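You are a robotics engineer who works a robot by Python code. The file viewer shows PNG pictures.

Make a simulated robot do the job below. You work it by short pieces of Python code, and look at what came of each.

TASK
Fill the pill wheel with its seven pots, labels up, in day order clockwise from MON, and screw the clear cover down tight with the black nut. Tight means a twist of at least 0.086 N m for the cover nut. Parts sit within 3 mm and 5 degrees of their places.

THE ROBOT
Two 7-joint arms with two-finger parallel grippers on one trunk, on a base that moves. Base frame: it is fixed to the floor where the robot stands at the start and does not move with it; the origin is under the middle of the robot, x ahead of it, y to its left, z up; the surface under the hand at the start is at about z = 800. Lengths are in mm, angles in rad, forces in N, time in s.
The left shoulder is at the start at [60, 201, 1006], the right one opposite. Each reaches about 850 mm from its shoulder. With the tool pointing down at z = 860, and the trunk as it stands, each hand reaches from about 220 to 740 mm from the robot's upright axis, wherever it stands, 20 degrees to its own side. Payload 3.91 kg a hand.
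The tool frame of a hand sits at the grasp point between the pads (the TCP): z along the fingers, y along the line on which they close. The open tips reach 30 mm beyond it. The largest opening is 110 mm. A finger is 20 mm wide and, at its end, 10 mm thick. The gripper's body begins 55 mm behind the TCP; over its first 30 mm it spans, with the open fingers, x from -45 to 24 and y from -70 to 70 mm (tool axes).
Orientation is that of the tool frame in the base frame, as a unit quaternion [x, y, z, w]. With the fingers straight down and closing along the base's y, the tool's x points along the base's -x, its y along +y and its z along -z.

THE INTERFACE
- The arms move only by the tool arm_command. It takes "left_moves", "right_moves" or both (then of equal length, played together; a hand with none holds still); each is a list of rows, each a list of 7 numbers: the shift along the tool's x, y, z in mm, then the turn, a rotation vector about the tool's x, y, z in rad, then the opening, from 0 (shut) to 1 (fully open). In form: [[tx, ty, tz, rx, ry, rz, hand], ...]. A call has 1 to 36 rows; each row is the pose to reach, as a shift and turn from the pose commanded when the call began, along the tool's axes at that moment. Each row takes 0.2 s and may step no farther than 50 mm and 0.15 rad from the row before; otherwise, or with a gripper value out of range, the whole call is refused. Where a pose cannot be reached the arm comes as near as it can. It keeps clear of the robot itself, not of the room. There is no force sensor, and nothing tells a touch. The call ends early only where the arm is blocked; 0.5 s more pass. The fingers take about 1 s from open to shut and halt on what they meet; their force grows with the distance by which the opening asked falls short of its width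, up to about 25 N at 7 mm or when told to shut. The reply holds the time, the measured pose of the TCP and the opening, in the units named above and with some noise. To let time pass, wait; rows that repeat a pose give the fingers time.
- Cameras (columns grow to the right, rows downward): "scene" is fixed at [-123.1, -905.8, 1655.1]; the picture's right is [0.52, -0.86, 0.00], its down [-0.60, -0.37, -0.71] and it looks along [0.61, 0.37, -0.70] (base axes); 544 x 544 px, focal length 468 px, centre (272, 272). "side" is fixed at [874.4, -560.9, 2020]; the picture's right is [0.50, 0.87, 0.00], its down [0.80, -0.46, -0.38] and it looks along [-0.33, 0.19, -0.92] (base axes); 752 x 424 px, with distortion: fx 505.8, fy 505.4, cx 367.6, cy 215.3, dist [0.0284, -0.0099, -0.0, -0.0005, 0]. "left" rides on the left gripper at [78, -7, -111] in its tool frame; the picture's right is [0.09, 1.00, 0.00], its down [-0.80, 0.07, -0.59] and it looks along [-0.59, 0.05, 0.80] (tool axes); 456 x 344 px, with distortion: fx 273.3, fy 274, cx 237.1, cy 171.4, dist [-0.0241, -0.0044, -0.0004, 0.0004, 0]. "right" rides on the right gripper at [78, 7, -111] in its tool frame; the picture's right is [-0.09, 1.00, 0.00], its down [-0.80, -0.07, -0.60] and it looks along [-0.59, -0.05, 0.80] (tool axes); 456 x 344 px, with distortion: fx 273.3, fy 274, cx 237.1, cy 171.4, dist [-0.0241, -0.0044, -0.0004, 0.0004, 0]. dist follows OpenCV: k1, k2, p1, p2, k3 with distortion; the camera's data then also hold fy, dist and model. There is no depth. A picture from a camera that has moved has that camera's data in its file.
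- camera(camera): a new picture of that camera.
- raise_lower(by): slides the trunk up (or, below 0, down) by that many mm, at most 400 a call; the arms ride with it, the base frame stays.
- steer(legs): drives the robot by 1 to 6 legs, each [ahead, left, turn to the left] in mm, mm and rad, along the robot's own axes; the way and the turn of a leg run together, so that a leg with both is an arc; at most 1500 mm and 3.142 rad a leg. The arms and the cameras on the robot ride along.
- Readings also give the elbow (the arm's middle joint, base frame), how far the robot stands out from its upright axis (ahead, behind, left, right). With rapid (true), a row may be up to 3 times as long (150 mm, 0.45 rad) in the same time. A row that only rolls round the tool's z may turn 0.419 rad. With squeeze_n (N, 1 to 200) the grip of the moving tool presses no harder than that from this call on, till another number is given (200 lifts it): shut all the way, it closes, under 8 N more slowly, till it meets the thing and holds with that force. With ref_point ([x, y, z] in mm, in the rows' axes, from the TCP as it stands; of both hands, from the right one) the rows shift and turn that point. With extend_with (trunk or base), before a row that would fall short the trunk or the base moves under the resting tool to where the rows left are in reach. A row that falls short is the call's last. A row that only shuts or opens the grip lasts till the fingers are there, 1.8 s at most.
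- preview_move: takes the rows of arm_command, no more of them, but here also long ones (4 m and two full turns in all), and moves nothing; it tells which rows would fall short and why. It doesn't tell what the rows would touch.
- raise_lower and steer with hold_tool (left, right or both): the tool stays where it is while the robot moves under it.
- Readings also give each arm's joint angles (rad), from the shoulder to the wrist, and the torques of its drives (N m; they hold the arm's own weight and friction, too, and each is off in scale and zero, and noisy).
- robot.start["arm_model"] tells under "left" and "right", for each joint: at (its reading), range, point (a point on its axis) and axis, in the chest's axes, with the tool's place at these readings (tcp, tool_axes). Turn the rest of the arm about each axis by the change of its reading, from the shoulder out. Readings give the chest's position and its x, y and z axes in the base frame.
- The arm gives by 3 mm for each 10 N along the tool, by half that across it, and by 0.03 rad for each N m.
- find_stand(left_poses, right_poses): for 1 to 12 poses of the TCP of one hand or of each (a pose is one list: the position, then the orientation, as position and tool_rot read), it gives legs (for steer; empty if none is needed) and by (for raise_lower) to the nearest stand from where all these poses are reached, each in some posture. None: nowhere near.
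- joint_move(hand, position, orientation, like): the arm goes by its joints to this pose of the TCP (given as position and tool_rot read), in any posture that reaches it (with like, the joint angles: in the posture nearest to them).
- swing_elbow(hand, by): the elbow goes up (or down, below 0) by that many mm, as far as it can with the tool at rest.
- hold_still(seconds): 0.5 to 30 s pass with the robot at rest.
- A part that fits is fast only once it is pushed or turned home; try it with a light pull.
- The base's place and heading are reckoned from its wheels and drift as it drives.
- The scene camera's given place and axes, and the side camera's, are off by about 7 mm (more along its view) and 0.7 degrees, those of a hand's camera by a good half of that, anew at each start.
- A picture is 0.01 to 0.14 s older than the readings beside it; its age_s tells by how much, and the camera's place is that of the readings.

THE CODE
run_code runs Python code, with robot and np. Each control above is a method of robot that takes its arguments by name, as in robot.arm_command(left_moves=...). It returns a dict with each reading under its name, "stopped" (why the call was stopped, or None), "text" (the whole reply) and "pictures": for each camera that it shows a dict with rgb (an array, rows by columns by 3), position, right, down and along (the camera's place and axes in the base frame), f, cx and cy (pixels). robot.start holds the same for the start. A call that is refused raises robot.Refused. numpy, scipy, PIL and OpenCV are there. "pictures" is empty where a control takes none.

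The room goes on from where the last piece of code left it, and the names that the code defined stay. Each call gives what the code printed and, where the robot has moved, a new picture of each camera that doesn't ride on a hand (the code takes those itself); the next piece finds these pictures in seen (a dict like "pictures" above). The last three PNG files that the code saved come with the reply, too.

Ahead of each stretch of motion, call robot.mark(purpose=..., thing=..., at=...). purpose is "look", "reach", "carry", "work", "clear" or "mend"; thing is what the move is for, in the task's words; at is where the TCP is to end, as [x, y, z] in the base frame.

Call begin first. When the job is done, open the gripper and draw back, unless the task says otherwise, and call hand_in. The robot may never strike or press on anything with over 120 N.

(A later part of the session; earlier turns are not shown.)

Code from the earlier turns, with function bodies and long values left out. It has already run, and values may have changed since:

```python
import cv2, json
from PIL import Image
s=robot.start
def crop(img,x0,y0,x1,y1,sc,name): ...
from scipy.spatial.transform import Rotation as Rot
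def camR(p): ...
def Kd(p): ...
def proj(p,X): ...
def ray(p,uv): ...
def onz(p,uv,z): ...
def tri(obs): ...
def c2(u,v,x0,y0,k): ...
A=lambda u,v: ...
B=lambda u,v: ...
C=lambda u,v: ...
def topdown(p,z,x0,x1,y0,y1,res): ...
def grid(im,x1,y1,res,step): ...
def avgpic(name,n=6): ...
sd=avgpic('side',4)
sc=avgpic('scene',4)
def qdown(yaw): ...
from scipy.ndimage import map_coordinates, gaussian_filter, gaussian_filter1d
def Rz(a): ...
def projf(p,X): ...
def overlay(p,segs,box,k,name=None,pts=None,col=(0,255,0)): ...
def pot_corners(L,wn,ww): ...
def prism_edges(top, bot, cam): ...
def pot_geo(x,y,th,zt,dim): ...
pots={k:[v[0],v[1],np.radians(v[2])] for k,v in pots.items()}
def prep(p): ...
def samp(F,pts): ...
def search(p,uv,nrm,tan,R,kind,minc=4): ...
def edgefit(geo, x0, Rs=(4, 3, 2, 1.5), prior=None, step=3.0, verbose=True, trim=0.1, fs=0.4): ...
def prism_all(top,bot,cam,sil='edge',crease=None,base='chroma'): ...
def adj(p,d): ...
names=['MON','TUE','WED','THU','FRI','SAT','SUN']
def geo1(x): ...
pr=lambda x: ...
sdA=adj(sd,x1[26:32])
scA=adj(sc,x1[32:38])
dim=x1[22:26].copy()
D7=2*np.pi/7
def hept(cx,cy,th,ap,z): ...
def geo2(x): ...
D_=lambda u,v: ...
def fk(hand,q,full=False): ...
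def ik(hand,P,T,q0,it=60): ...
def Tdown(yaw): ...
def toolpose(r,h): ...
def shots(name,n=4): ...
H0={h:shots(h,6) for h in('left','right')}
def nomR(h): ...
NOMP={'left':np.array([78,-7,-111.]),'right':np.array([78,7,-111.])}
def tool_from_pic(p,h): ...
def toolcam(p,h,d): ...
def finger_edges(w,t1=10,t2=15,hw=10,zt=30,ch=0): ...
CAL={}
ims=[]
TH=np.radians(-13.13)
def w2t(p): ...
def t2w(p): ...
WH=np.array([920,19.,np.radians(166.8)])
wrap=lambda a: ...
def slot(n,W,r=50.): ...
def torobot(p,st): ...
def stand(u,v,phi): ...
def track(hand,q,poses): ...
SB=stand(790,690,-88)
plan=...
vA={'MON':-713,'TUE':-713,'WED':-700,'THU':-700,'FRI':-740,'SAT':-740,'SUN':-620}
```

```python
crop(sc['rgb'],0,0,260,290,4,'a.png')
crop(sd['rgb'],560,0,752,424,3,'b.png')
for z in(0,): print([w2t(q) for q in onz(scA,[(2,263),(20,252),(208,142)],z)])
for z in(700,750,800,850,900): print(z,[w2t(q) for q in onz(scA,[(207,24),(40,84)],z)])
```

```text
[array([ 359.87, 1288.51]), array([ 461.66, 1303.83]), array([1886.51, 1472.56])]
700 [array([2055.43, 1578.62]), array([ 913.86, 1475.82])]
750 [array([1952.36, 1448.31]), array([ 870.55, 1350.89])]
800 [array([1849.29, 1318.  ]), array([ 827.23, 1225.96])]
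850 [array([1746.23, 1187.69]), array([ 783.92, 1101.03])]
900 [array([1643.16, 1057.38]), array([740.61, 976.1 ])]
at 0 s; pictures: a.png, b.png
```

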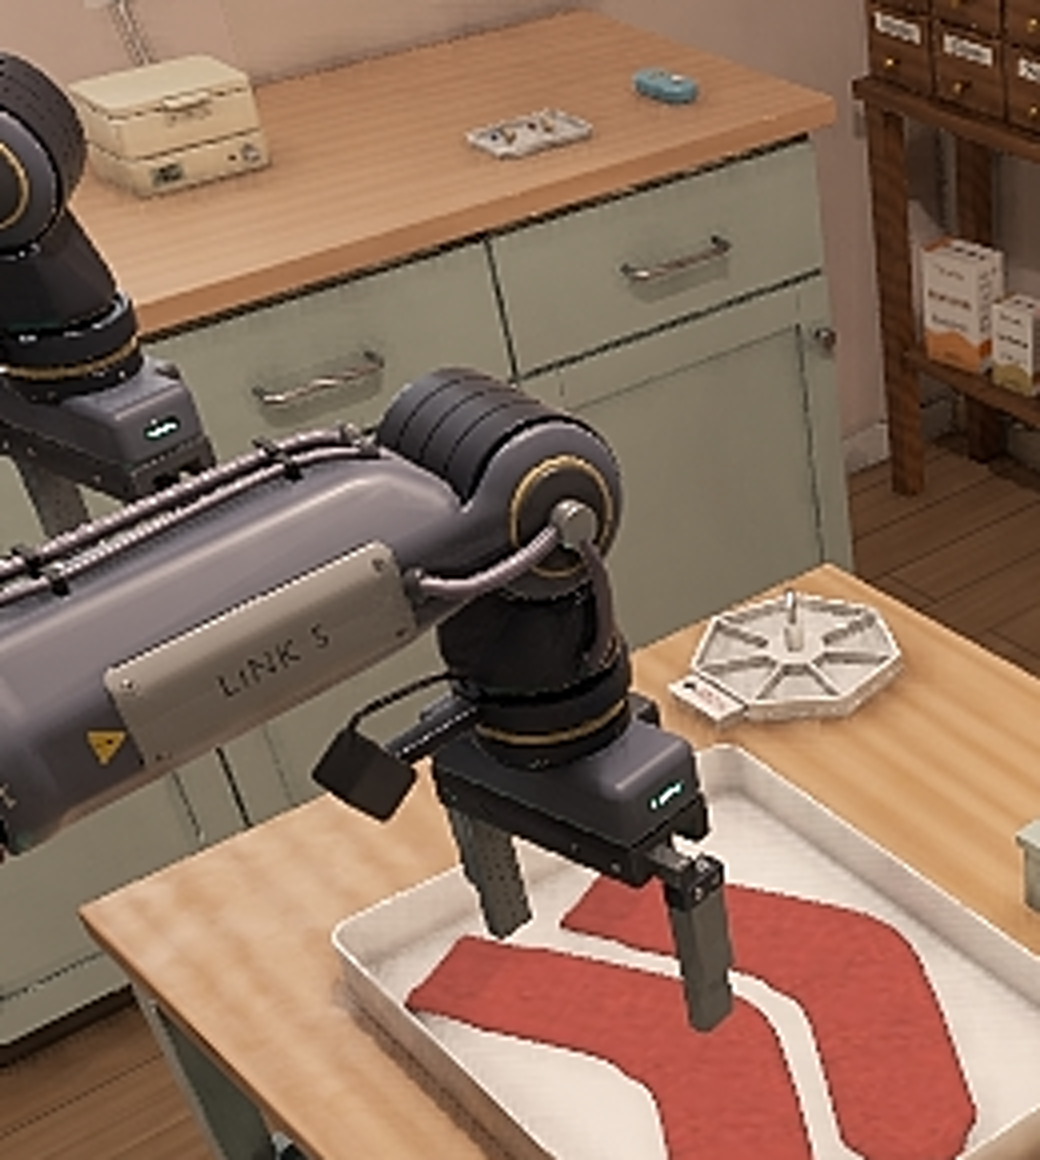

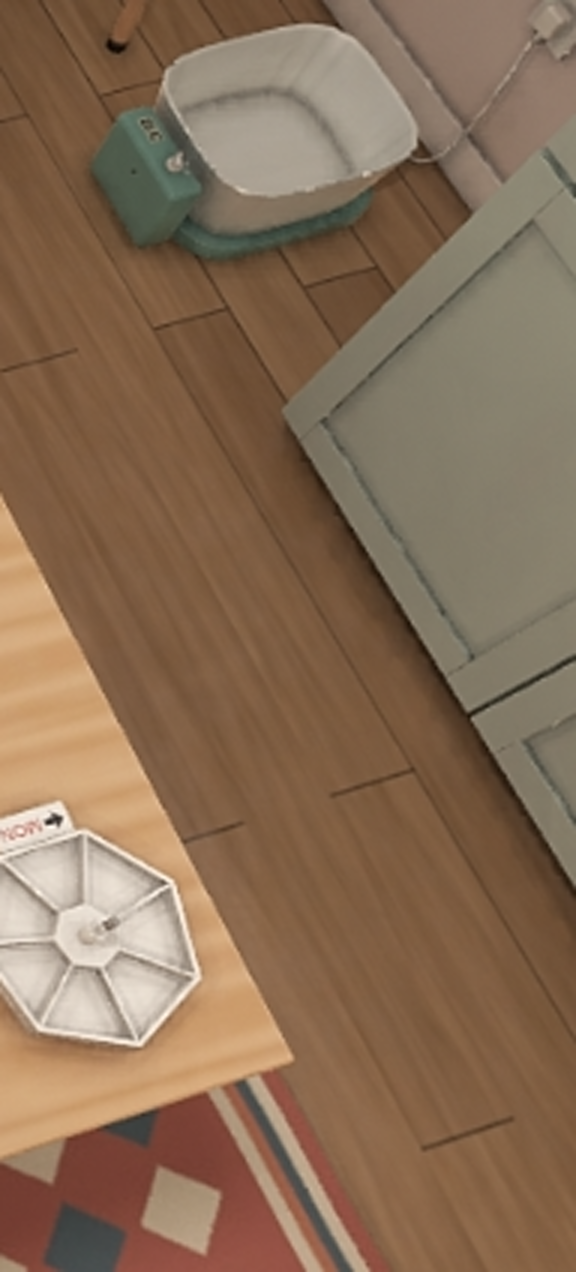

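```python
print([w2t(q) for q in onz(sdA,[(654,137),(716.3,237),(751.5,298)],90)])
def Vm(t):
    if abs(t)<1e-6: return np.eye(2)
    return np.array([[np.sin(t)/t,-(1-np.cos(t))/t],[(1-np.cos(t))/t,np.sin(t)/t]])
def legs_to(cur,targets):
    out=[];c=np.array(cur,float)
    for t in targets:
        d=torobot(t,c); al=np.linalg.solve(Vm(d[2]),d[:2]); out.append([float(al[0]),float(al[1]),float(d[2])]); c=np.array(t,float)
    return out
LOG=[]
def show(r):
    global last
    last=r; LOG.append({k:v for k,v in r.items() if k!='pictures'})
    print('t',r.get('time'),'stopped',r['stopped'],'base',r.get('robot x, y, heading'),'chest',r.get('chest position'))
    for h in('left','right'):
        if h+'_position' in r:
            T=Rot.from_quat(r[h+'_tool_rot']).as_matrix()
            print(' ',h,r[h+'_position'],'yaw',round(np.degrees(np.arctan2(-T[0,1],T[1,1])),1),'w',r[h+'_grip_width'],'q',r[h+'_joint angles'],'tq',r[h+'_joint torques'])
    return r
SA=stand(45,-713,0)
lg=legs_to([0,0,0],[stand(9,-250,0),SA]); print(lg,SA)
robot.mark(purpose='reach',thing='MON and TUE pots on the tray',at=[float(pots['MON'][0]),float(pots['MON'][1]),850.])
r=show(robot.steer(legs=lg)); print(r['text'])
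```

```text
[array([ 218.92, 1196.6 ]), array([ 708.  , 1201.24]), array([ 965.05, 1192.79])]
[[-19.684637188605187, -249.9362044483114, -0.22916173078685542], [36.00000000000002, -463.00000000000006, 0.0]] [-118.14 -704.58   -0.23]
t 4.5 stopped None base [-111.5, -699.8, -0.228] chest [-115.9, -703.0, 1006.3]
  left [247.3, -802.5, 1153.5] yaw -13.0 w 109.9 q [-0.754, 0.445, 0.07, 1.278, -0.267, 1.681, 0.827] tq [-2.39, -7.73, 1.44, -6.15, -0.05, -0.07, 0.07]
  right [94.3, -1147.8, 1123.3] yaw -13.0 w 109.9 q [-0.258, -0.188, -0.407, 1.632, -0.419, 1.627, -0.178] tq [-2.02, -0.69, 1.98, -8.03, 0.05, -0.03, 0.02]
time: 4.5
left_position: [247.3, -802.5, 1153.5]
left_tool_rot: [0.113, 0.994, 0.002, 0.0]
left_grip_width: 109.9
left_joint angles: [-0.754, 0.445, 0.07, 1.278, -0.267, 1.681, 0.827]
left_joint torques: [-2.39, -7.73, 1.44, -6.15, -0.05, -0.07, 0.07]
left_elbow: [94.9, -533.2, 1326.8]
right_position: [94.3, -1147.8, 1123.3]
right_tool_rot: [0.113, 0.994, 0.001, -0.001]
right_grip_width: 109.9
right_joint angles: [-0.258, -0.188, -0.407, 1.632, -0.419, 1.627, -0.178]
right_joint torques: [-2.02, -0.69, 1.98, -8.03, 0.05, -0.03, 0.02]
right_elbow: [-190.2, -1024.2, 1313.7]
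trunk travel left (down, up): [-450.0, 140.0]
robot x, y, heading: [-111.5, -699.8, -0.228]
stands out: [430.0, 287.0, 298.0, 457.0]
chest position: [-115.9, -703.0, 1006.3]
chest axes: [[0.9744, -0.2248, -0.0011], [0.2248, 0.9744, 0.0011], [0.0008, -0.0013, 1.0]]
at 4 s; pictures: scene, side
```

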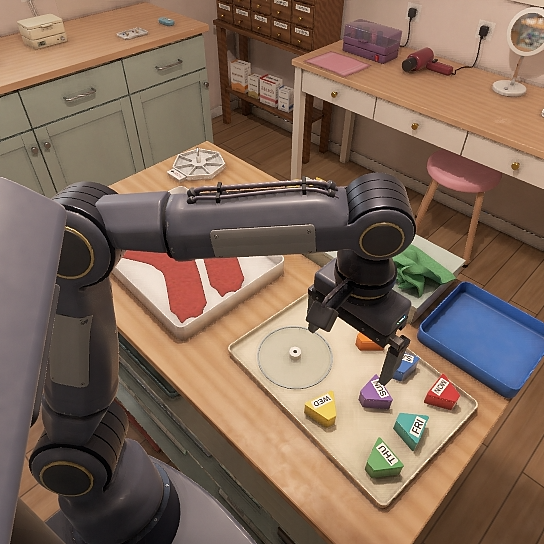

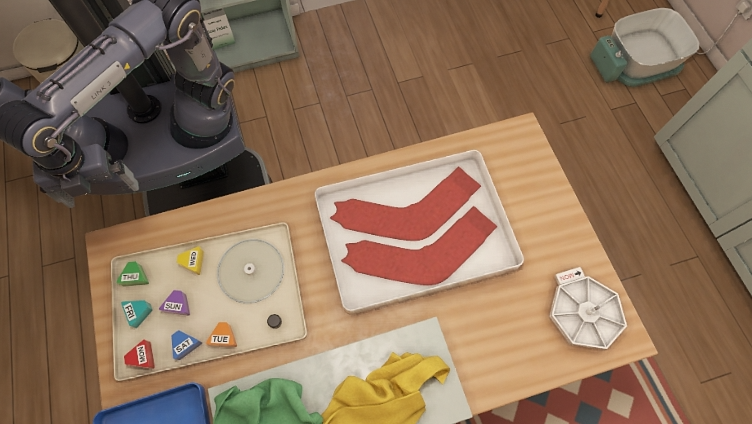

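```python
def snap(h,tag=None):
    p=dict(robot.camera(camera=h)['pictures'][h]); prep(p); p['hand']=h
    p['P'],p['T']=tool_from_pic(p,h); p['tag']=tag; p['w_']=last.get(h+'_grip_width'); p['rd']=toolpose(last,h)
    PICS.append(p); return p
PICS=[]
def calcam(p,d=None):
    h=p['hand']; d=CAL[h] if d is None else d
    q=dict(p); q['position']=p['P']+p['T']@(NOMP[h]+d[:3]); q['R']=nomR(h)@Rot.from_rotvec(d[3:6]).as_matrix().T@p['T'].T
    return q
a1=snap('left','A1'); a2=snap('right','A1')
for p in(a1,a2): print(p['P'],p['rd'][0])
ims=[]
for p in(a1,a2):
    q=calcam(p); segs=[]
    for n in names:
        t,b=pot_geo(*pots[n],833,dim); segs+=[(e[0],e[1]) for e in prism_edges(t,b,q['position'])]
    ims.append(overlay(q,segs,(0,0,456,260),3))
Image.fromarray(ims[0]).save('a.png');Image.fromarray(ims[1]).save('b.png')
```

```text
[ 247.29 -802.73 1154.85] [ 247.3 -802.5 1153.5]
[   96.35 -1146.48  1123.48] [   94.3 -1147.8  1123.3]
at 4 s; pictures: a.png, b.png
```

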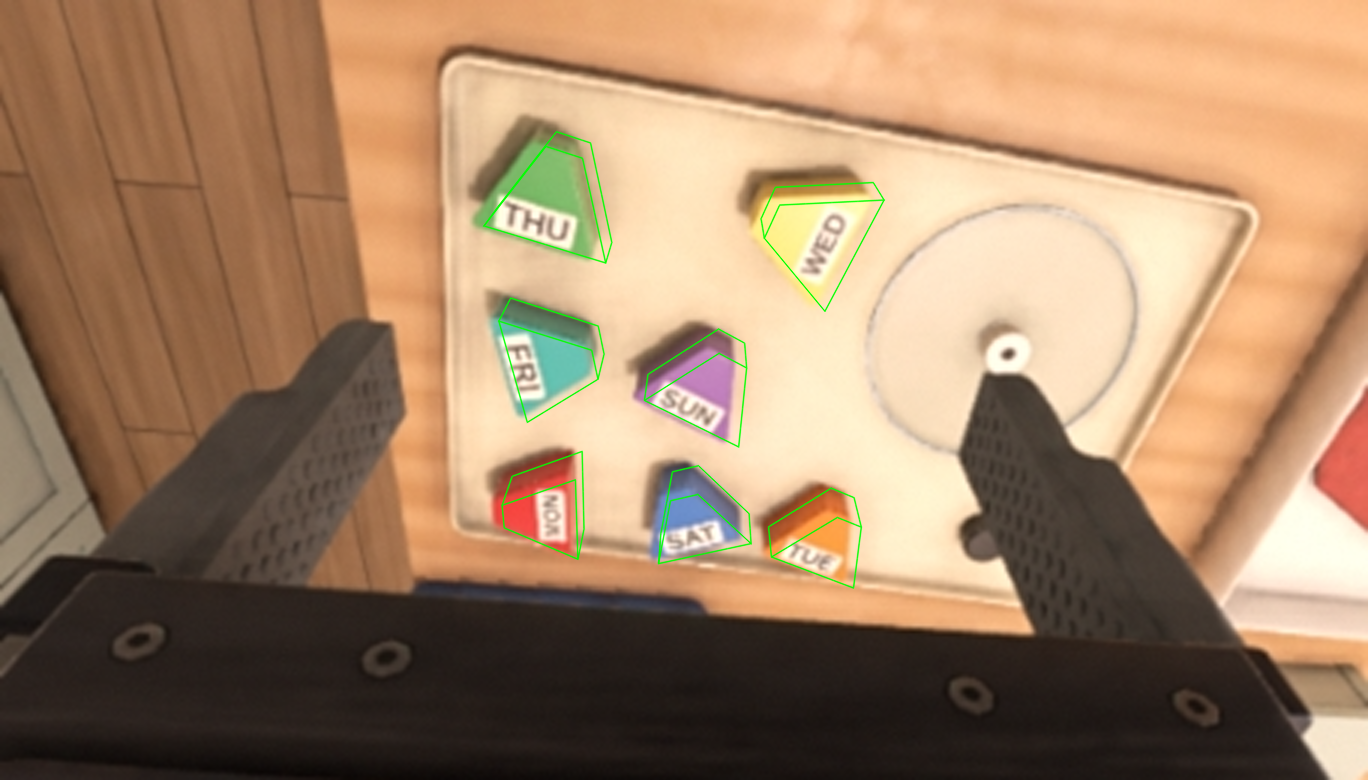

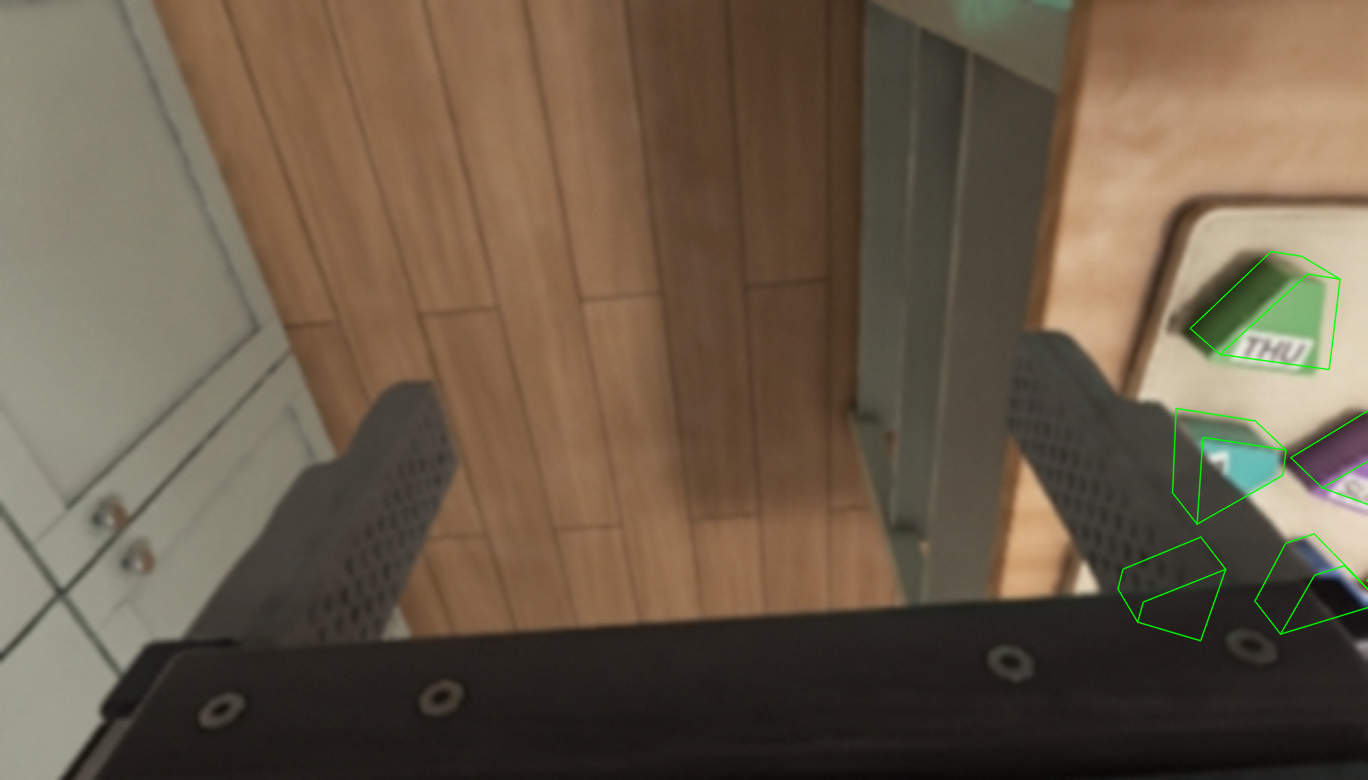

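```python
def hand_mask(p,w=None,pad=3):
    # mask of the robot's own fingers and body in a hand picture
    h=p['hand']; w=p['w_'] if w is None else w
    q=toolcam(p,h,CAL[h]); m=np.zeros(p['rgb'].shape[:2],np.uint8)
    def box(x0,x1,y0,y1,z0,z1):
        c=np.array([[x,y,z] for x in(x0,x1) for y in(y0,y1) for z in(z0,z1)],float)
        cv2.fillConvexPoly(m,cv2.convexHull(np.round(projf(q,c)).astype(np.int32)),1)
    for sg in(-1,1):
        box(-10,10,sg*w/2,sg*(w/2+10),-50,30); box(-10,10,sg*w/2,sg*(w/2+15),-50,2)
    e=projf(q,np.array([[24,-55,-56.],[24,55,-56.]])); k=(e[1,1]-e[0,1])/(e[1,0]-e[0,0])
    cv2.fillConvexPoly(m,np.round([[0,e[0,1]-k*e[0,0]],[456,e[0,1]+k*(456-e[0,0])],[456,344],[0,344]]).astype(np.int32),1)
    return cv2.dilate(m,np.ones((2*pad+1,2*pad+1),np.uint8))
def mfun(m):
    def f(X,uv,j):
        u=np.clip(np.round(uv[:,0]).astype(int),0,m.shape[1]-1);v=np.clip(np.round(uv[:,1]).astype(int),0,m.shape[0]-1)
        return m[v,u]==0
    return f
q=calcam(a1); mf=mfun(hand_mask(a1))
def g(x):
    E=[]
    for i in range(7):
        t,b=pot_geo(*x[3*i:3*i+3],x[21],x[22:26]); E+=prism_all(t,b,q['position'],sil='edge',crease='edge',base=None)
    return [(q,E,mf)]
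x0=np.r_[np.concatenate([pots[n]+[-2,-4,0] for n in names]),833,dim]
x,info=edgefit(g,x0,Rs=(4,3,2,1.5),step=2,prior=lambda x:[(x[21]-833)/0.3,(x[25]-33)/1])
for i,n in enumerate(names): print(n,x[3*i:3*i+2],np.degrees(x[3*i+2]).round(1),x[3*i:3*i+2]-pots[n][:2])
print(x[21:])
overlay(q,[(e[0],e[1]) for e in g(x)[0][1] if e[2]],(130,20,320,210),5,'a.png')
potsW={n:pots[n].copy() for n in names}
potsO={n:x[3*i:3*i+3].copy() for i,n in enumerate(names)}

def yaw_of(T): return np.arctan2(-T[0,1],T[1,1])
def head(): return last['robot x, y, heading'][2]
def base():
    ax=np.array(last['chest axes']); c=last['chest position']
    return np.array([c[0],c[1],np.arctan2(ax[0,1],ax[0,0]) if abs(wrap(np.arctan2(ax[0,1],ax[0,0])-head()))<0.05 else head()])
def r2o(x,y):
    b=base(); return b[:2]+(Rz(b[2])@[x,y,0])[:2]
YREL={'left':0.,'right':0.}   # unwrapped yaw relative to the heading
def cur(h,p=None):
    P,T=(p['P'],p['T']) if p is not None else toolpose(last,h)
    y=yaw_of(T)-head(); y=YREL[h]+wrap(y-YREL[h])
    return np.array(P,float),T,y
def dense(pts,rad):
    pts=[np.array(p,float) for p in pts]; out=[pts[0]]
    for i in range(1,len(pts)-1):
        a,b,c=pts[i-1],pts[i],pts[i+1]; r_=rad[i-1] if hasattr(rad,'__len__') else rad
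        la=max(np.linalg.norm((b-a)[:3]),1e-6); lc=max(np.linalg.norm((c-b)[:3]),1e-6)
        s0=b+(a-b)*min(0.5 if i>1 else 0.9,r_/la); s1=b+(c-b)*min(0.5 if i<len(pts)-2 else 0.9,r_/lc)
        out+=list(np.linspace(out[-1],s0,30)[1:])
        out+=[(1-t)**2*s0+2*t*(1-t)*b+t*t*s1 for t in np.linspace(0,1,30)[1:]]
    out+=list(np.linspace(out[-1],pts[-1],30)[1:])
    return np.array(out)
def cost(D,v,w):
    d=np.diff(D,axis=0); return np.r_[0,np.cumsum(np.maximum(np.linalg.norm(d[:,:3],axis=1)/v,np.abs(d[:,3])/w)+1e-9)]
def law(n,ra=2):
    sp=np.minimum(1,np.minimum((np.arange(n)+1)/(ra+1),(n-np.arange(n))/(ra+1))); return np.cumsum(sp)/sp.sum(),sp.sum()
def mkrows(h,wps,p=None,v=44,w=0.14,rad=40,n=None,ra=2):
    # wps: [x,y,z,yawrel,opening mm]; returns the list of poses and the start
    P,T,y=cur(h,p); D=dense([np.r_[P,y,GR[h]]]+list(wps),rad); c=cost(D,v,w)
    if n is None:
        n=2
        while law(n,ra)[1]<c[-1]: n+=1
    f=law(n,ra)[0]*c[-1]
    return np.array([np.interp(f,c,D[:,k]) for k in range(5)]).T,(P,T,y)
def torows(S,st):
    P,T,y0=st; rows=[];prev=np.zeros(3); hd=yaw_of(T)-y0
    tilt=Rot.from_matrix(Tdown(yaw_of(T)).T@T).as_rotvec()
    for i,s_ in enumerate(S):
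        k=max(0,1-(i+1)/min(3,len(S)))
        Tt=Tdown(hd+s_[3])@Rot.from_rotvec(tilt*k).as_matrix()
        rv=Rot.from_matrix(T.T@Tt).as_rotvec(); an=np.linalg.norm(rv)
        if an>1e-6:
            c=[rv,rv*(1-2*np.pi/an)]; rv=min(c,key=lambda z:np.linalg.norm(z-prev))
        prev=rv; rows.append([*map(float,T.T@(s_[:3]-P)),*map(float,rv),float(np.clip(s_[4]/110,0,1))])
    return rows
GR={'left':110.,'right':110.}
def send(S,dry=False,**kw):
    # S: hand -> (poses,start)
    n=max(len(v[0]) for v in S.values()); args={}
    for h,(ps,st) in S.items():
        ps=np.vstack([ps]+[ps[-1:]]*(n-len(ps))); args[h+'_moves']=torows(ps,st)
    pv=robot.preview_move(**args)
    print('rows',n,'preview:',pv['text'][:400])
    if dry or 'every row is in reach' not in pv['text']: return None
    r=show(robot.arm_command(**args,**kw))
    for h,(ps,st) in S.items(): YREL[h]=ps[-1][3]; GR[h]=ps[-1][4]
    return r
def both(W,pics={},**kw):
    n=max(len(mkrows(h,W[h],pics.get(h),**kw)[0]) for h in W)
    return {h:mkrows(h,W[h],pics.get(h),n=n,**kw) for h in W}
def gyaw(n,th,near=None):
    y=wrap(th-plan[n][1]*np.pi/2-head())
    return y if near is None else near+wrap(y-near)
m=potsO['MON'];t=potsO['TUE']
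tl=t[:2]+(Rz(head())@[-20,85,0])[:2]
S=both({'right':[[m[0],m[1],915,gyaw('MON',m[2]),62]],'left':[[tl[0],tl[1],990,gyaw('TUE',t[2]),62]]})
for h in S: print(h,S[h][0][[0,len(S[h][0])//2,-1]])
send(S,dry=True)
```

```text
n [247] mad [0.28]
MON [ 473.96 -949.07] 67.9 [-2.74 -5.74]
TUE [ 521.67 -761.81] -30.6 [-6.01 -6.41]
WED [ 314.72 -761.01] 57.4 [-4.38 -7.12]
THU [ 280.01 -883.23] -27.1 [-0.37  0.34]
FRI [ 369.57 -909.92] -90.9 [-3.54 -2.56]
SAT [ 491.57 -848.44] 7.3 [-5.25 -4.72]
SUN [ 396.54 -824.89] -37.0 [-4.55 -6.11]
[833.    48.23  18.61  64.79  33.  ]
right [[  105.8  -1141.78  1116.99    -0.     108.55]
 [  301.38 -1039.4   1009.68    -0.09    83.82]
 [  473.96  -949.07   915.      -0.16    62.  ]]
left [[ 255.61 -798.62 1148.55    0.04  108.55]
 [ 396.81 -732.68 1064.32    0.69   83.82]
 [ 521.4  -674.49  990.      1.27   62.  ]]
rows 13 preview: every row is in reach
at 4 s; pictures: scene, side, a.png
```

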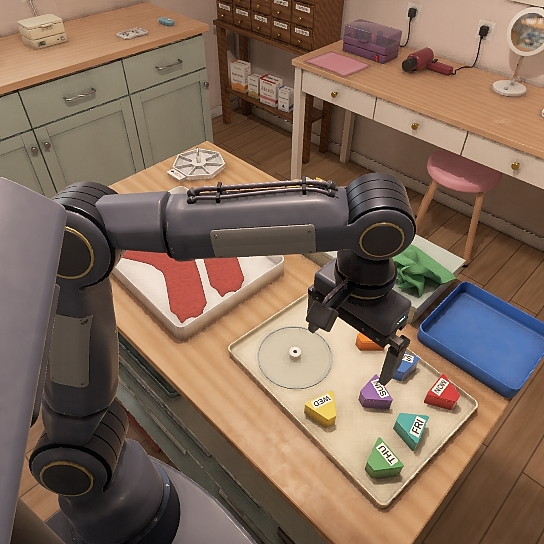

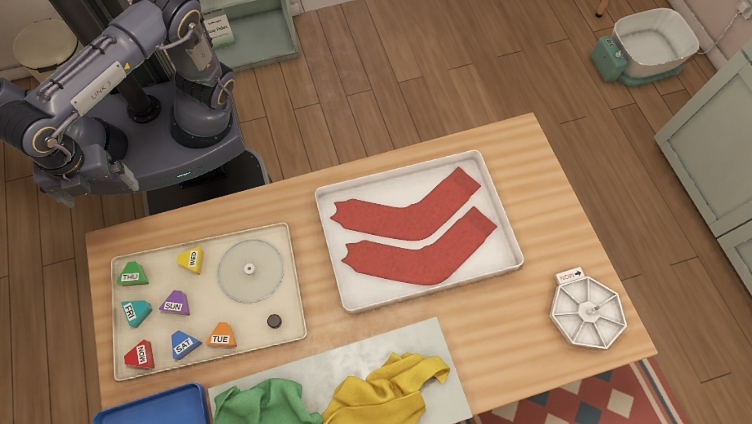

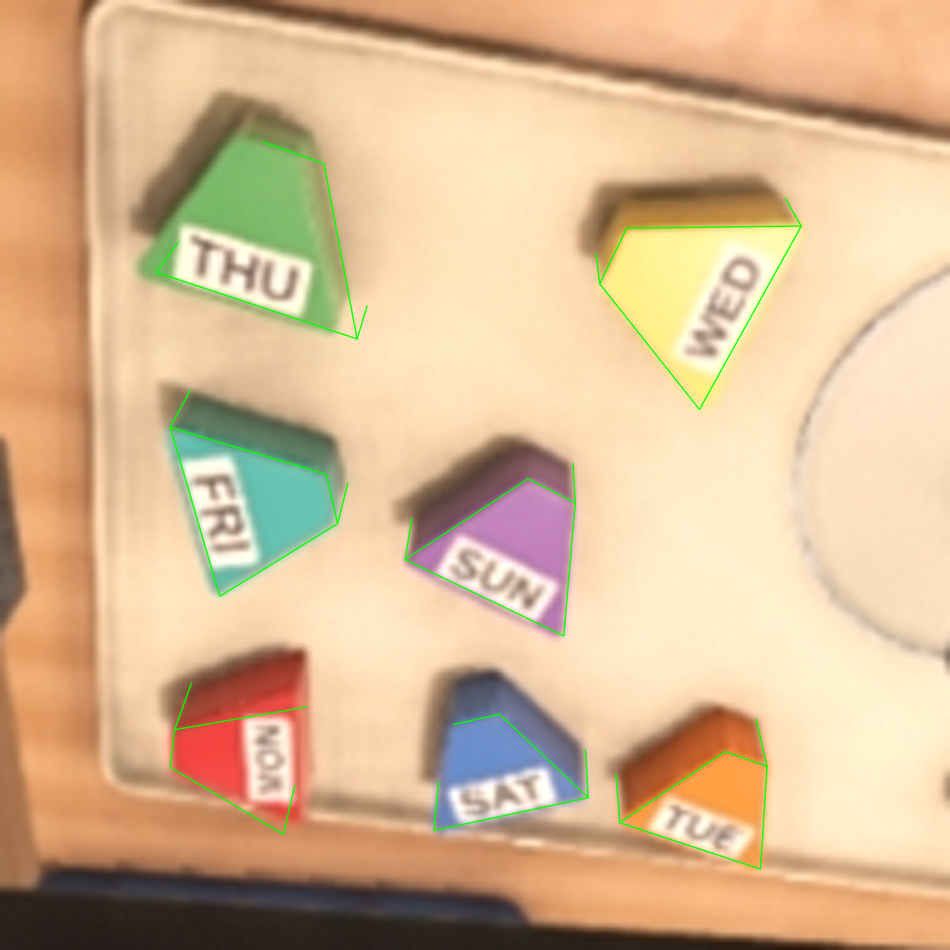

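```python
for n in('MON','THU'): potsO[n]=potsW[n]+[-4.7,-5.8,0]
m=potsO['MON'];t=potsO['TUE']
S=both({'right':[[m[0],m[1],915,gyaw('MON',m[2]),62]],'left':[[tl[0],tl[1],990,gyaw('TUE',t[2]),62]]})
robot.mark(purpose='reach',thing='MON pot (right hand), TUE pot (left hand)',at=[float(m[0]),float(m[1]),915.])
r=send(S)
print(r['pictures'].keys())
b1=snap('right','A1');b2=snap('left','A1')
for p in(b1,b2): print(p['P'],p['rd'][0],np.degrees(Rot.from_matrix(Tdown(yaw_of(p['T'])).T@p['T']).as_rotvec()))
ims=[]
for p in(b1,b2):
    q=calcam(p); segs=[]
    for n in names:
        t,b=pot_geo(*potsO[n],833,dim)
        if np.all(((t-q['position'])@q['R'][2])>0.6*np.linalg.norm(t-q['position'],axis=1)): segs+=[(e[0],e[1]) for e in prism_edges(t,b,q['position'])]
    ims.append(overlay(q,segs,(0,0,456,260),3))
Image.fromarray(ims[0]).save('a.png');Image.fromarray(ims[1]).save('b.png')
```

```text
rows 13 preview: every row is in reach
t 8.1 stopped None base [-111.5, -699.7, -0.228] chest [-113.9, -701.4, 1006.1]
  left [521.8, -673.0, 993.1] yaw 59.3 w 61.8 q [-0.29, 0.859, -0.279, 0.894, -0.136, 1.449, 1.381] tq [-5.12, -14.63, 0.95, -5.76, -0.08, -0.01, 0.02]
  right [474.1, -947.4, 913.5] yaw -12.1 w 62.1 q [-0.314, 1.023, -0.227, 0.892, -0.157, 1.309, 0.218] tq [-9.4, -17.61, 0.68, -8.21, 0.04, -0.03, 0.03]
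dict_keys([])
[ 470.75 -946.14  914.06] [ 474.1 -947.4  913.5] [0.09 0.19 0.  ]
[ 521.95 -674.39  992.57] [ 521.8 -673.   993.1] [-0.14  0.11 -0.  ]
at 8 s; pictures: scene, side, a.png, b.png
```

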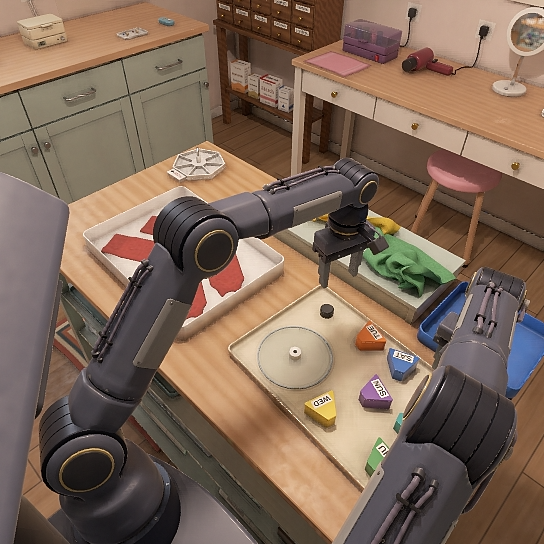

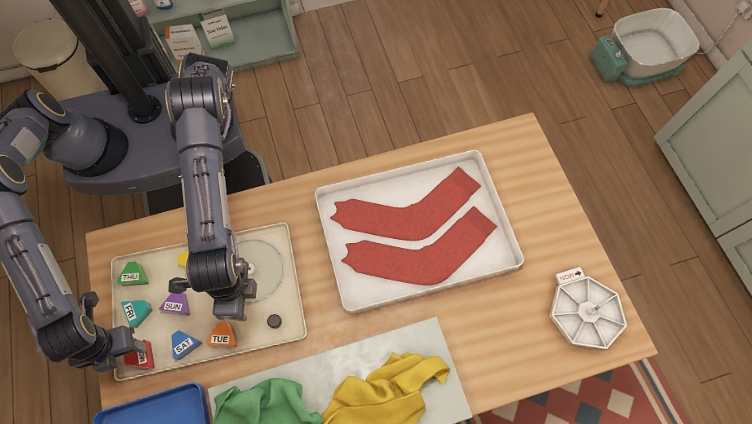

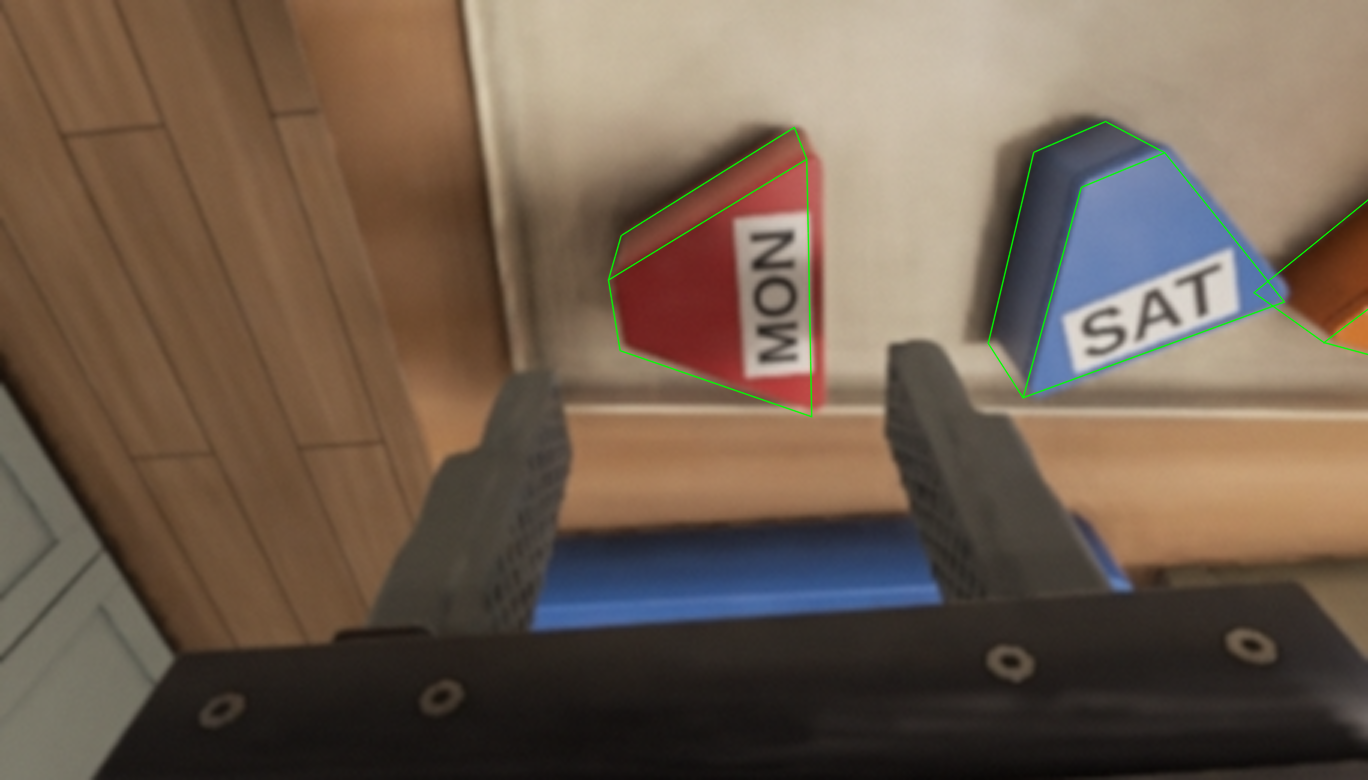

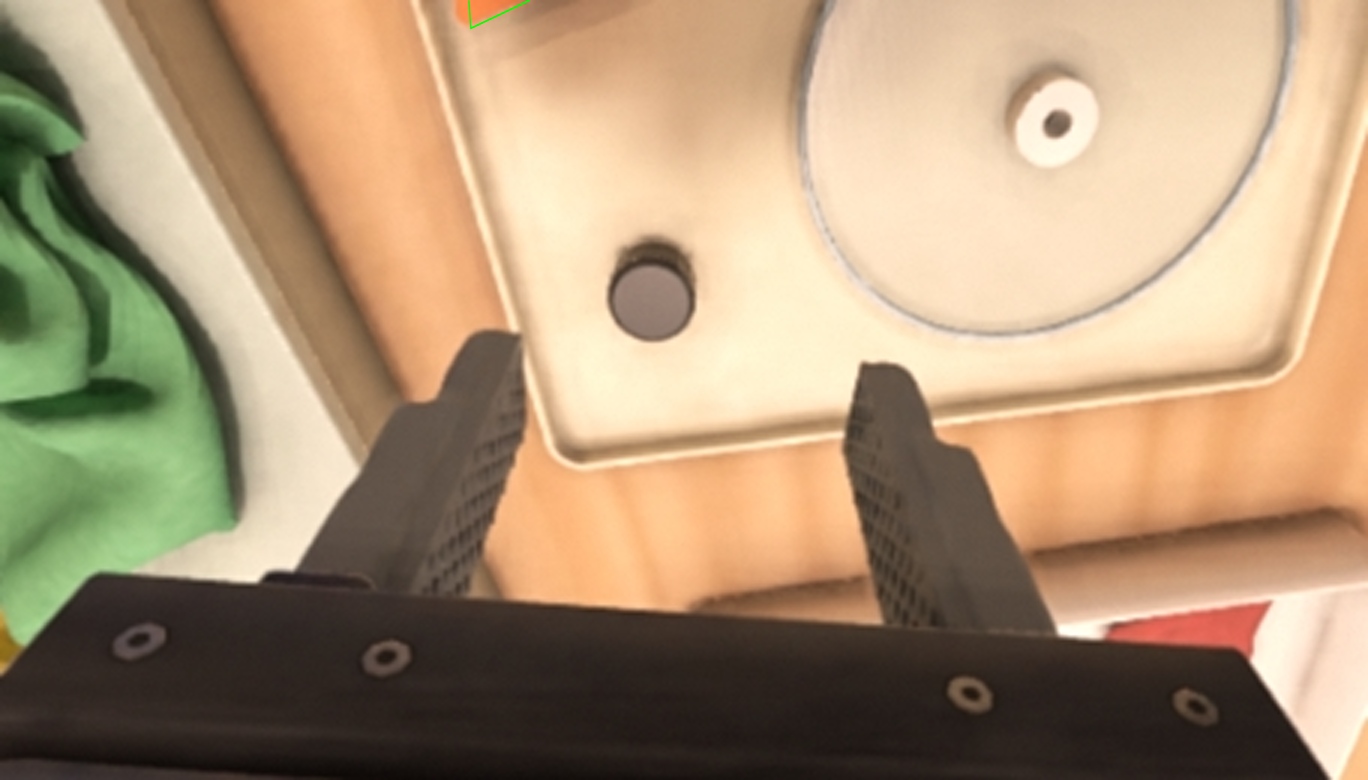

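```python
def grads(p,sig=1.0):
    key='G%g'%sig
    if key not in p:
        F=p['F']; ch=F/(F.sum(-1,keepdims=True)+30)*400
        Z=np.concatenate([ch,F.mean(-1,keepdims=True)*0.5],-1)
        p[key]=(gaussian_filter(Z,(sig,sig,0),order=(0,1,0)),gaussian_filter(Z,(sig,sig,0),order=(1,0,0)))
    return p[key]
def edgescore(q,E,m=None,sig=1.0,cap=12):
    gx,gy=grads(q,sig); Xs=[];Ds=[]
    for e in E:
        if e[2] is None: continue
        n=max(2,int(np.linalg.norm(e[1]-e[0])/4)); f=(np.arange(n)+0.5)/n
        Xs.append(e[0]+f[:,None]*(e[1]-e[0])); Ds.append(np.tile((e[1]-e[0])*0.01,(n,1)))
    X=np.vstack(Xs);D=np.vstack(Ds); uv=projf(q,X); t=projf(q,X+D)-uv; t/=np.linalg.norm(t,axis=1)[:,None]+1e-12
    u=np.round(uv[:,0]).astype(int);v=np.round(uv[:,1]).astype(int)
    ok=(u>0)&(u<gx.shape[1]-1)&(v>0)&(v<gx.shape[0]-1); u=np.clip(u,0,gx.shape[1]-1);v=np.clip(v,0,gx.shape[0]-1)
    if m is not None: ok&=m[v,u]==0
    g=np.linalg.norm(-gx[v,u]*t[:,1:2]+gy[v,u]*t[:,0:1],axis=1)
    return (np.minimum(g,cap)*ok).sum()/len(g)
def potE(v,zt,q,base=None,d=None):
    t,b=pot_geo(v[0],v[1],v[2],zt,dim if d is None else d); return prism_all(t,b,q['position'],sil='edge',crease='edge',base=base)
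def coarse_pot(q,v,zt,m,rng=6,st=1.5,ar=(-3,0,3)):
    best=None
    for dx in np.arange(-rng,rng+.1,st):
        for dy in np.arange(-rng,rng+.1,st):
            for da in ar:
                w=v+[dx,dy,np.radians(da)]; sc_=edgescore(q,potE(w,zt,q,'edge'),m)
                if best is None or sc_>best[0]: best=(sc_,w)
    return best[1]
grads(a1);grads(b1)
qa,qb=calcam(a1),calcam(b1); ma,mb=hand_mask(a1),hand_mask(b1)
ia={n:coarse_pot(qa,potsO[n],833,ma,4.5) for n in names}
ib={n:coarse_pot(qb,potsO[n],833,mb,4.5) for n in('MON','SAT')}
print({n:ia[n]-potsW[n] for n in ia},{n:ib[n]-potsW[n] for n in ib})
def g(x):
    E=[];E2=[]
    q2=adj(qb,np.r_[x[26:29],0,0,0])
    for i,n in enumerate(names):
        E+=potE(x[3*i:3*i+3],x[21],qa,None,x[22:26])
        if n in ib: E2+=potE(x[3*i:3*i+3],x[21],q2,'chroma',x[22:26])
    return [(qa,E,mfun(ma)),(q2,E2,mfun(mb))]
dd=np.mean([ia[n]-ib[n] for n in ib],0)
x0=np.r_[np.concatenate([ia[n] for n in names]),833,dim,dd[0],dd[1],0]
x,info=edgefit(g,x0,Rs=(2.5,2,1.5),step=2,prior=lambda x:np.r_[x[26:29]/2*0.5,(x[25]-33)/2])
for i,n in enumerate(names): print(n,x[3*i:3*i+2],np.degrees(x[3*i+2]).round(1),x[3*i:3*i+2]-potsW[n][:2])
print(x[21:],info['sd'][21:])
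G=g(x)
overlay(G[0][0],[(e[0],e[1]) for e in G[0][1] if e[2]],(130,20,320,210),5,'a.png')
overlay(G[1][0],[(e[0],e[1]) for e in G[1][1] if e[2]],(180,20,456,160),5,'b.png',pts=info['M'][1][2])
crop(b1['rgb'],180,20,456,160,5,'c.png')
```

```text
{'MON': array([-3.2, -5.8,  0. ]), 'TUE': array([-6.01, -6.41,  0.05]), 'WED': array([-4.38, -7.12, -0.03]), 'THU': array([-3.2 , -5.8 , -0.05]), 'FRI': array([-3.54, -2.56,  0.01]), 'SAT': array([-5.25, -4.72, -0.  ]), 'SUN': array([-4.55, -6.11,  0.01])} {'MON': array([-6.2, -4.3,  0. ]), 'SAT': array([-6.75, -3.22, -0.  ])}
n [253, 273] mad [0.28, 0.22]
MON [ 471.13 -948.69] 78.4 [-5.56 -5.36]
TUE [ 520.42 -761.9 ] -31.4 [-7.27 -6.51]
WED [ 314.21 -761.  ] 57.5 [-4.89 -7.11]
THU [ 276.53 -888.8 ] -26.3 [-3.86 -5.23]
FRI [ 368.7  -909.71] -90.8 [-4.41 -2.36]
SAT [ 490.4  -848.33] 8.8 [-6.42 -4.61]
SUN [ 395.78 -824.88] -36.9 [-5.31 -6.1 ]
[834.88  47.37  18.49  65.22  34.58   0.36  -0.7    1.66] [1.98 0.28 0.2  0.42 0.3  1.01 0.71 1.1 ]
at 8 s; pictures: a.png, b.png, c.png
```

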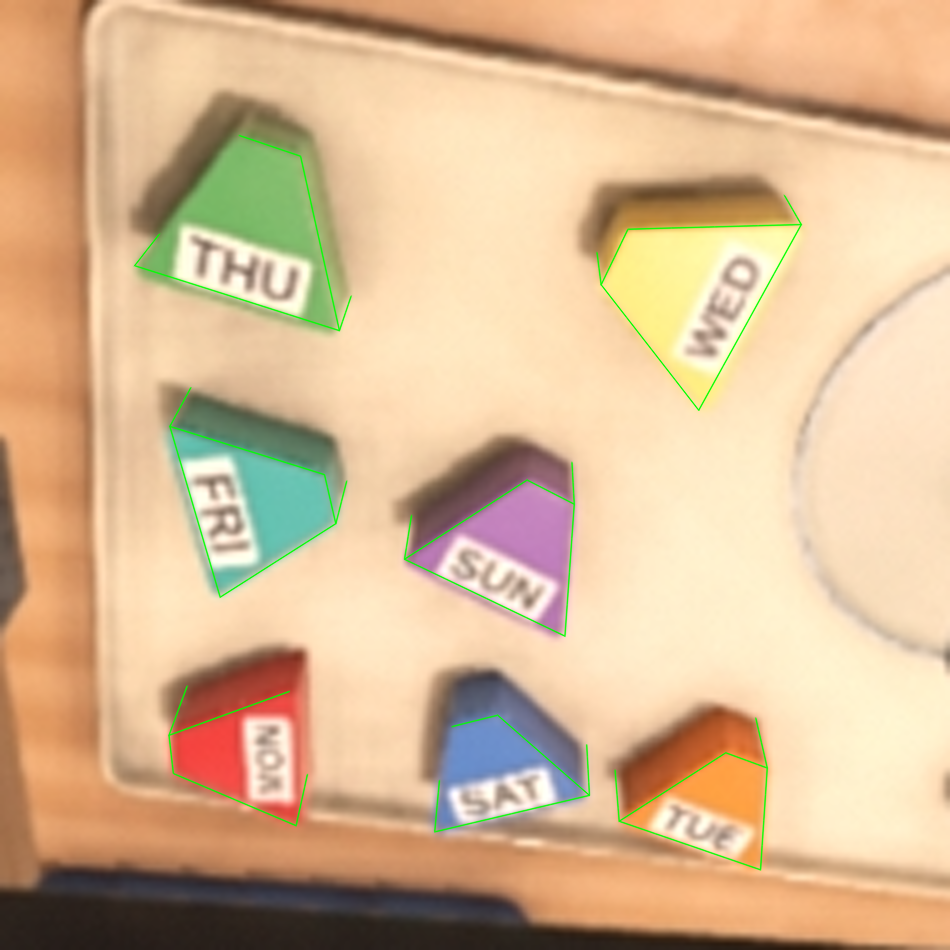

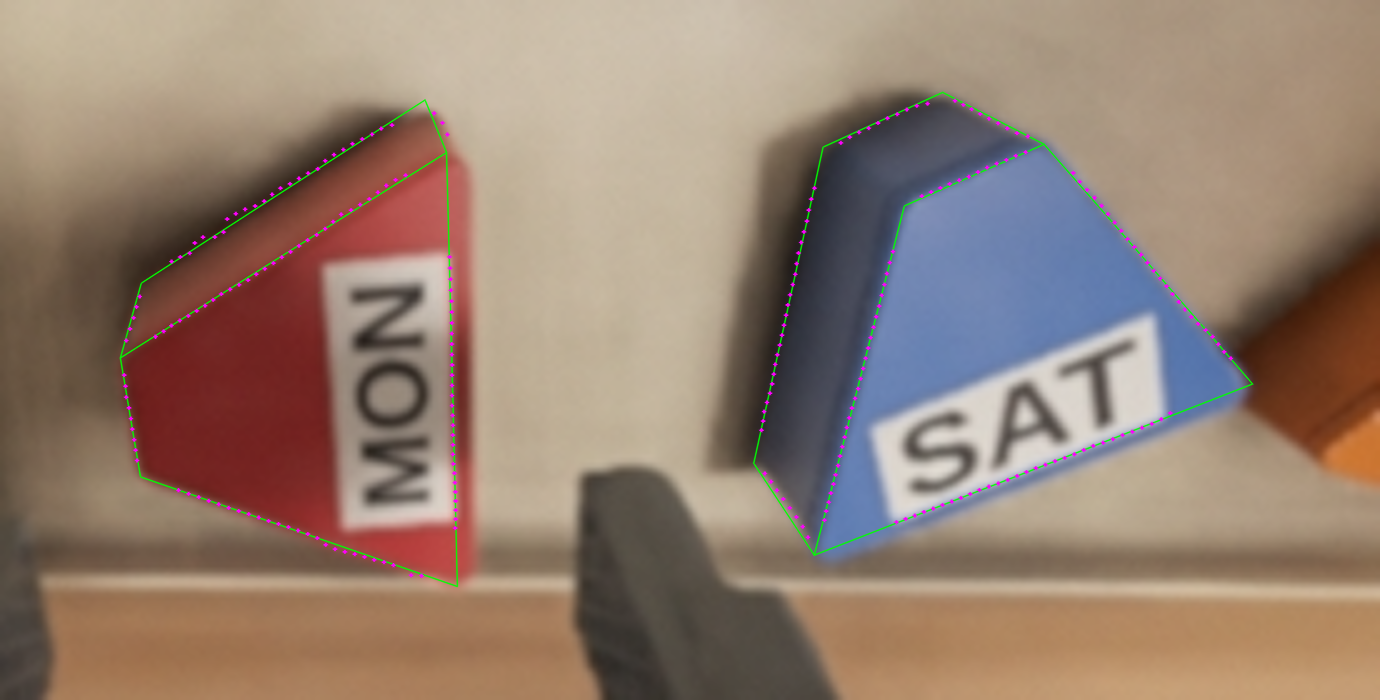

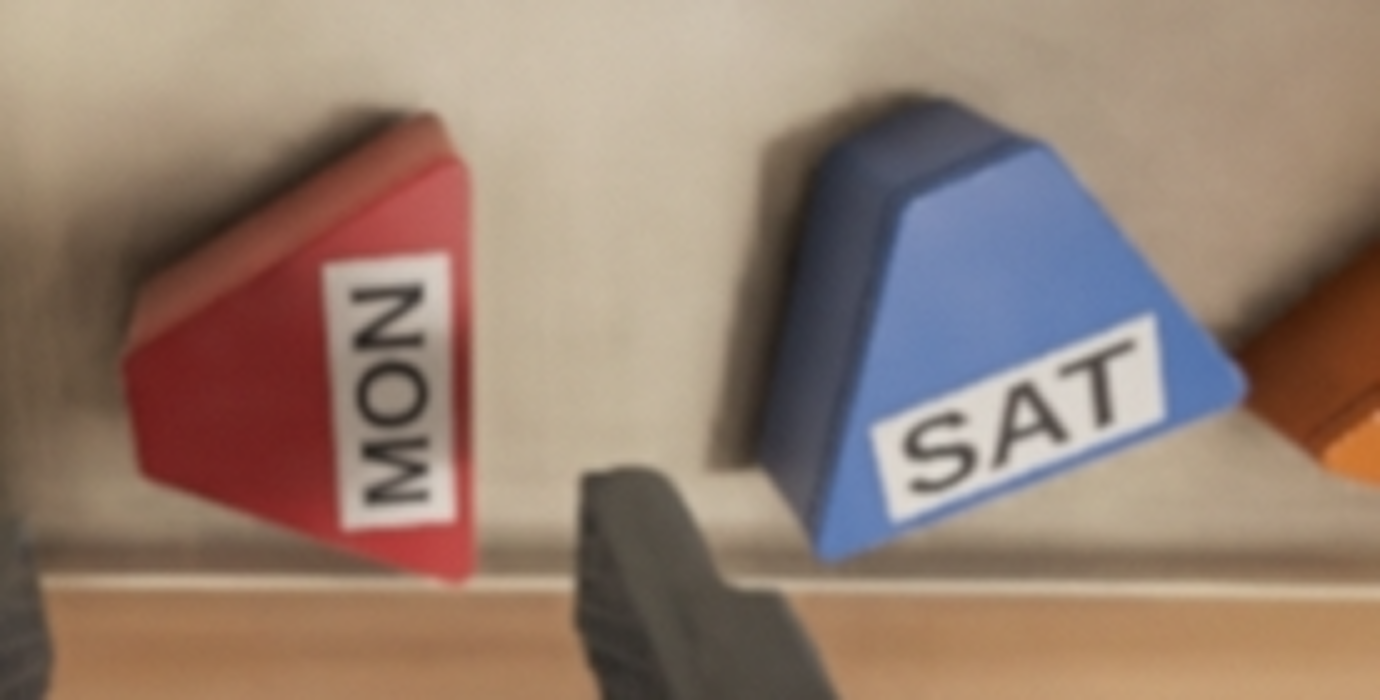

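```python
_search0=search
def search(p,uv,nrm,tan,R,kind,minc=3):
    if isinstance(kind,str): return _search0(p,uv,nrm,tan,R,kind,minc)
    typ,vec,ins=kind
    c=projf(p,ins)[0]; sg=np.sign(((uv-c)*nrm).sum(1).mean())
    st=0.25; ts=np.arange(-R-2,R+2+1e-6,st); prof=0
    for o in(-1,0,1):
        prof=prof+samp(p['F'],uv[:,None,:]+ts[None,:,None]*nrm[:,None,:]+o*tan[:,None,:])/3
    d=gaussian_filter1d(prof,0.6/st,axis=1,order=1,mode='nearest')/st*sg   # outward derivative
    if typ=='col':
        ch=prof/(prof.sum(-1,keepdims=True)+20)
        dc=gaussian_filter1d(ch,0.6/st,axis=1,order=1,mode='nearest')@vec*sg
        g=np.linalg.norm(d,axis=-1)/1.5*(dc<0)
    elif typ=='lum':   # vec=+1: brighter inside
        g=np.maximum(0,-vec*d.mean(-1))
    ismax=np.zeros_like(g,bool); ismax[:,1:-1]=(g[:,1:-1]>=g[:,:-2])&(g[:,1:-1]>g[:,2:])&(g[:,2:]>0)&(g[:,:-2]>0)
    w=np.exp(-0.5*(ts/(R*0.8))**2)*(np.abs(ts)<=R); sc_=np.where(ismax,g*w,0)
    i=np.clip(sc_.argmax(1),1,len(ts)-2); ar=np.arange(len(i))
    a,b,c=g[ar,i-1],g[ar,i],g[ar,i+1]; den=(a-2*b+c); den[np.abs(den)<1e-9]=-1e-9
    return ts[i]+st*np.clip(0.5*(a-c)/den,-1,1),(sc_[ar,i]>0)&(b>minc)
COL={'MON':(190,45,45),'TUE':(225,125,40),'WED':(220,195,50),'THU':(75,150,70),'FRI':(45,155,150),'SAT':(65,110,185),'SUN':(140,85,160)}
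def hue(n):
    c=np.array(COL[n],float);c/=c.sum(); b=np.array([215,200,175.]);b/=b.sum(); v=c-b; return v/np.linalg.norm(v)
# PD: L, wn, ww, h, label centre x, label half len x, label half len y, body inset at the bottom
PD=np.array([50,18.5,66.6,34,13.3,8.8,21,0.5])
def potedges(n,Pt,Rt,cam,d=None,base=True,crease=True):
    d=PD if d is None else d; L,wn,ww,h,lx,la,lb,ins=d
    W=lambda X:np.asarray(X,float)@Rt.T+Pt
    top=W(pot_corners(L,wn,ww)); k=ins*(1/np.cos(D7/2))
    bot=W(pot_corners(L-2*ins,wn-2*k+2*ins*np.tan(D7/2),ww-2*k-2*ins*np.tan(D7/2))-[0,0,h])
    nn=np.cross(bot-top,np.roll(top,-1,0)-top); nn/=np.linalg.norm(nn,axis=1)[:,None]
    dd=cam-top; c=(nn*dd).sum(1)/np.linalg.norm(dd,axis=1); vis=c>0.0
    ctr=W([[0,0,0]]); ck=('col',hue(n),ctr); cb=('col',hue(n),W([[0,0,-h/2]])); E=[]
    for i in range(4):
        j=(i+1)%4
        E.append((top[i],top[j],('edge' if (c[i]>0.15 and crease) else None) if vis[i] else ck))
        E.append((bot[i],bot[j],cb if (c[i]>0.1 and base) else None))
    lab=W([[lx-la,-lb,0],[lx+la,-lb,0],[lx+la,lb,0],[lx-la,lb,0]]); lk=('lum',1,W([[lx,0,0]]))
    for i in range(4): E.append((lab[i],lab[(i+1)%4],lk))
    return E
def potE(n,v,zt,q,d=None,**k): return potedges(n,np.array([v[0],v[1],zt]),Rz(v[2]),q['position'],d,**k)
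xs=x.copy()
def g(x):
    E=[];E2=[]
    q2=adj(qb,np.r_[x[30:33],0,0,0])
    for i,n in enumerate(names):
        E+=potE(n,x[3*i:3*i+3],x[21],qa,x[22:30],base=False)
        if n in ib: E2+=potE(n,x[3*i:3*i+3],x[21],q2,x[22:30])
    return [(qa,E,mfun(ma)),(q2,E2,mfun(mb))]
x0=np.r_[xs[:22],PD,xs[26:29]]
for i in range(7): x0[3*i:3*i+2]+=1.3*np.array([np.cos(x0[3*i+2]),np.sin(x0[3*i+2])])
x,info=edgefit(g,x0,Rs=(3,2.5,2,1.5),step=2,prior=lambda x:np.r_[x[30:33]/2*0.5,(x[25]-33.5)/2,(x[29]-0.5)/1])
for i,n in enumerate(names): print(n,x[3*i:3*i+2],np.degrees(x[3*i+2]).round(1),x[3*i:3*i+2]-potsW[n][:2])
print(x[21:],info['sd'][21:])
G=g(x)
overlay(G[0][0],[(e[0],e[1]) for e in G[0][1] if e[2]],(130,20,320,210),5,'a.png')
overlay(G[1][0],[(e[0],e[1]) for e in G[1][1] if e[2]],(180,20,456,160),5,'b.png',pts=info['M'][1][2])
```

```text
n [380, 389] mad [0.33, 0.19]
MON [ 472.18 -948.62] 77.7 [-4.52 -5.29]
TUE [ 522.08 -762.29] -30.6 [-5.61 -6.89]
WED [ 315.65 -759.87] 58.4 [-3.45 -5.99]
THU [ 278.05 -890.17] -25.5 [-2.34 -6.61]
FRI [ 369.63 -911.59] -90.9 [-3.48 -4.23]
SAT [ 492.21 -848.42] 8.6 [-4.61 -4.7 ]
SUN [ 397.83 -825.8 ] -37.3 [-3.26 -7.02]
[832.95  50.64  18.84  67.9   33.96  13.68   8.91  20.5    0.28   0.14  -1.72   1.39] [2.01 0.31 0.2  0.43 0.54 0.1  0.06 0.13 0.17 1.01 0.68 1.09]
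at 8 s; pictures: a.png, b.png
```

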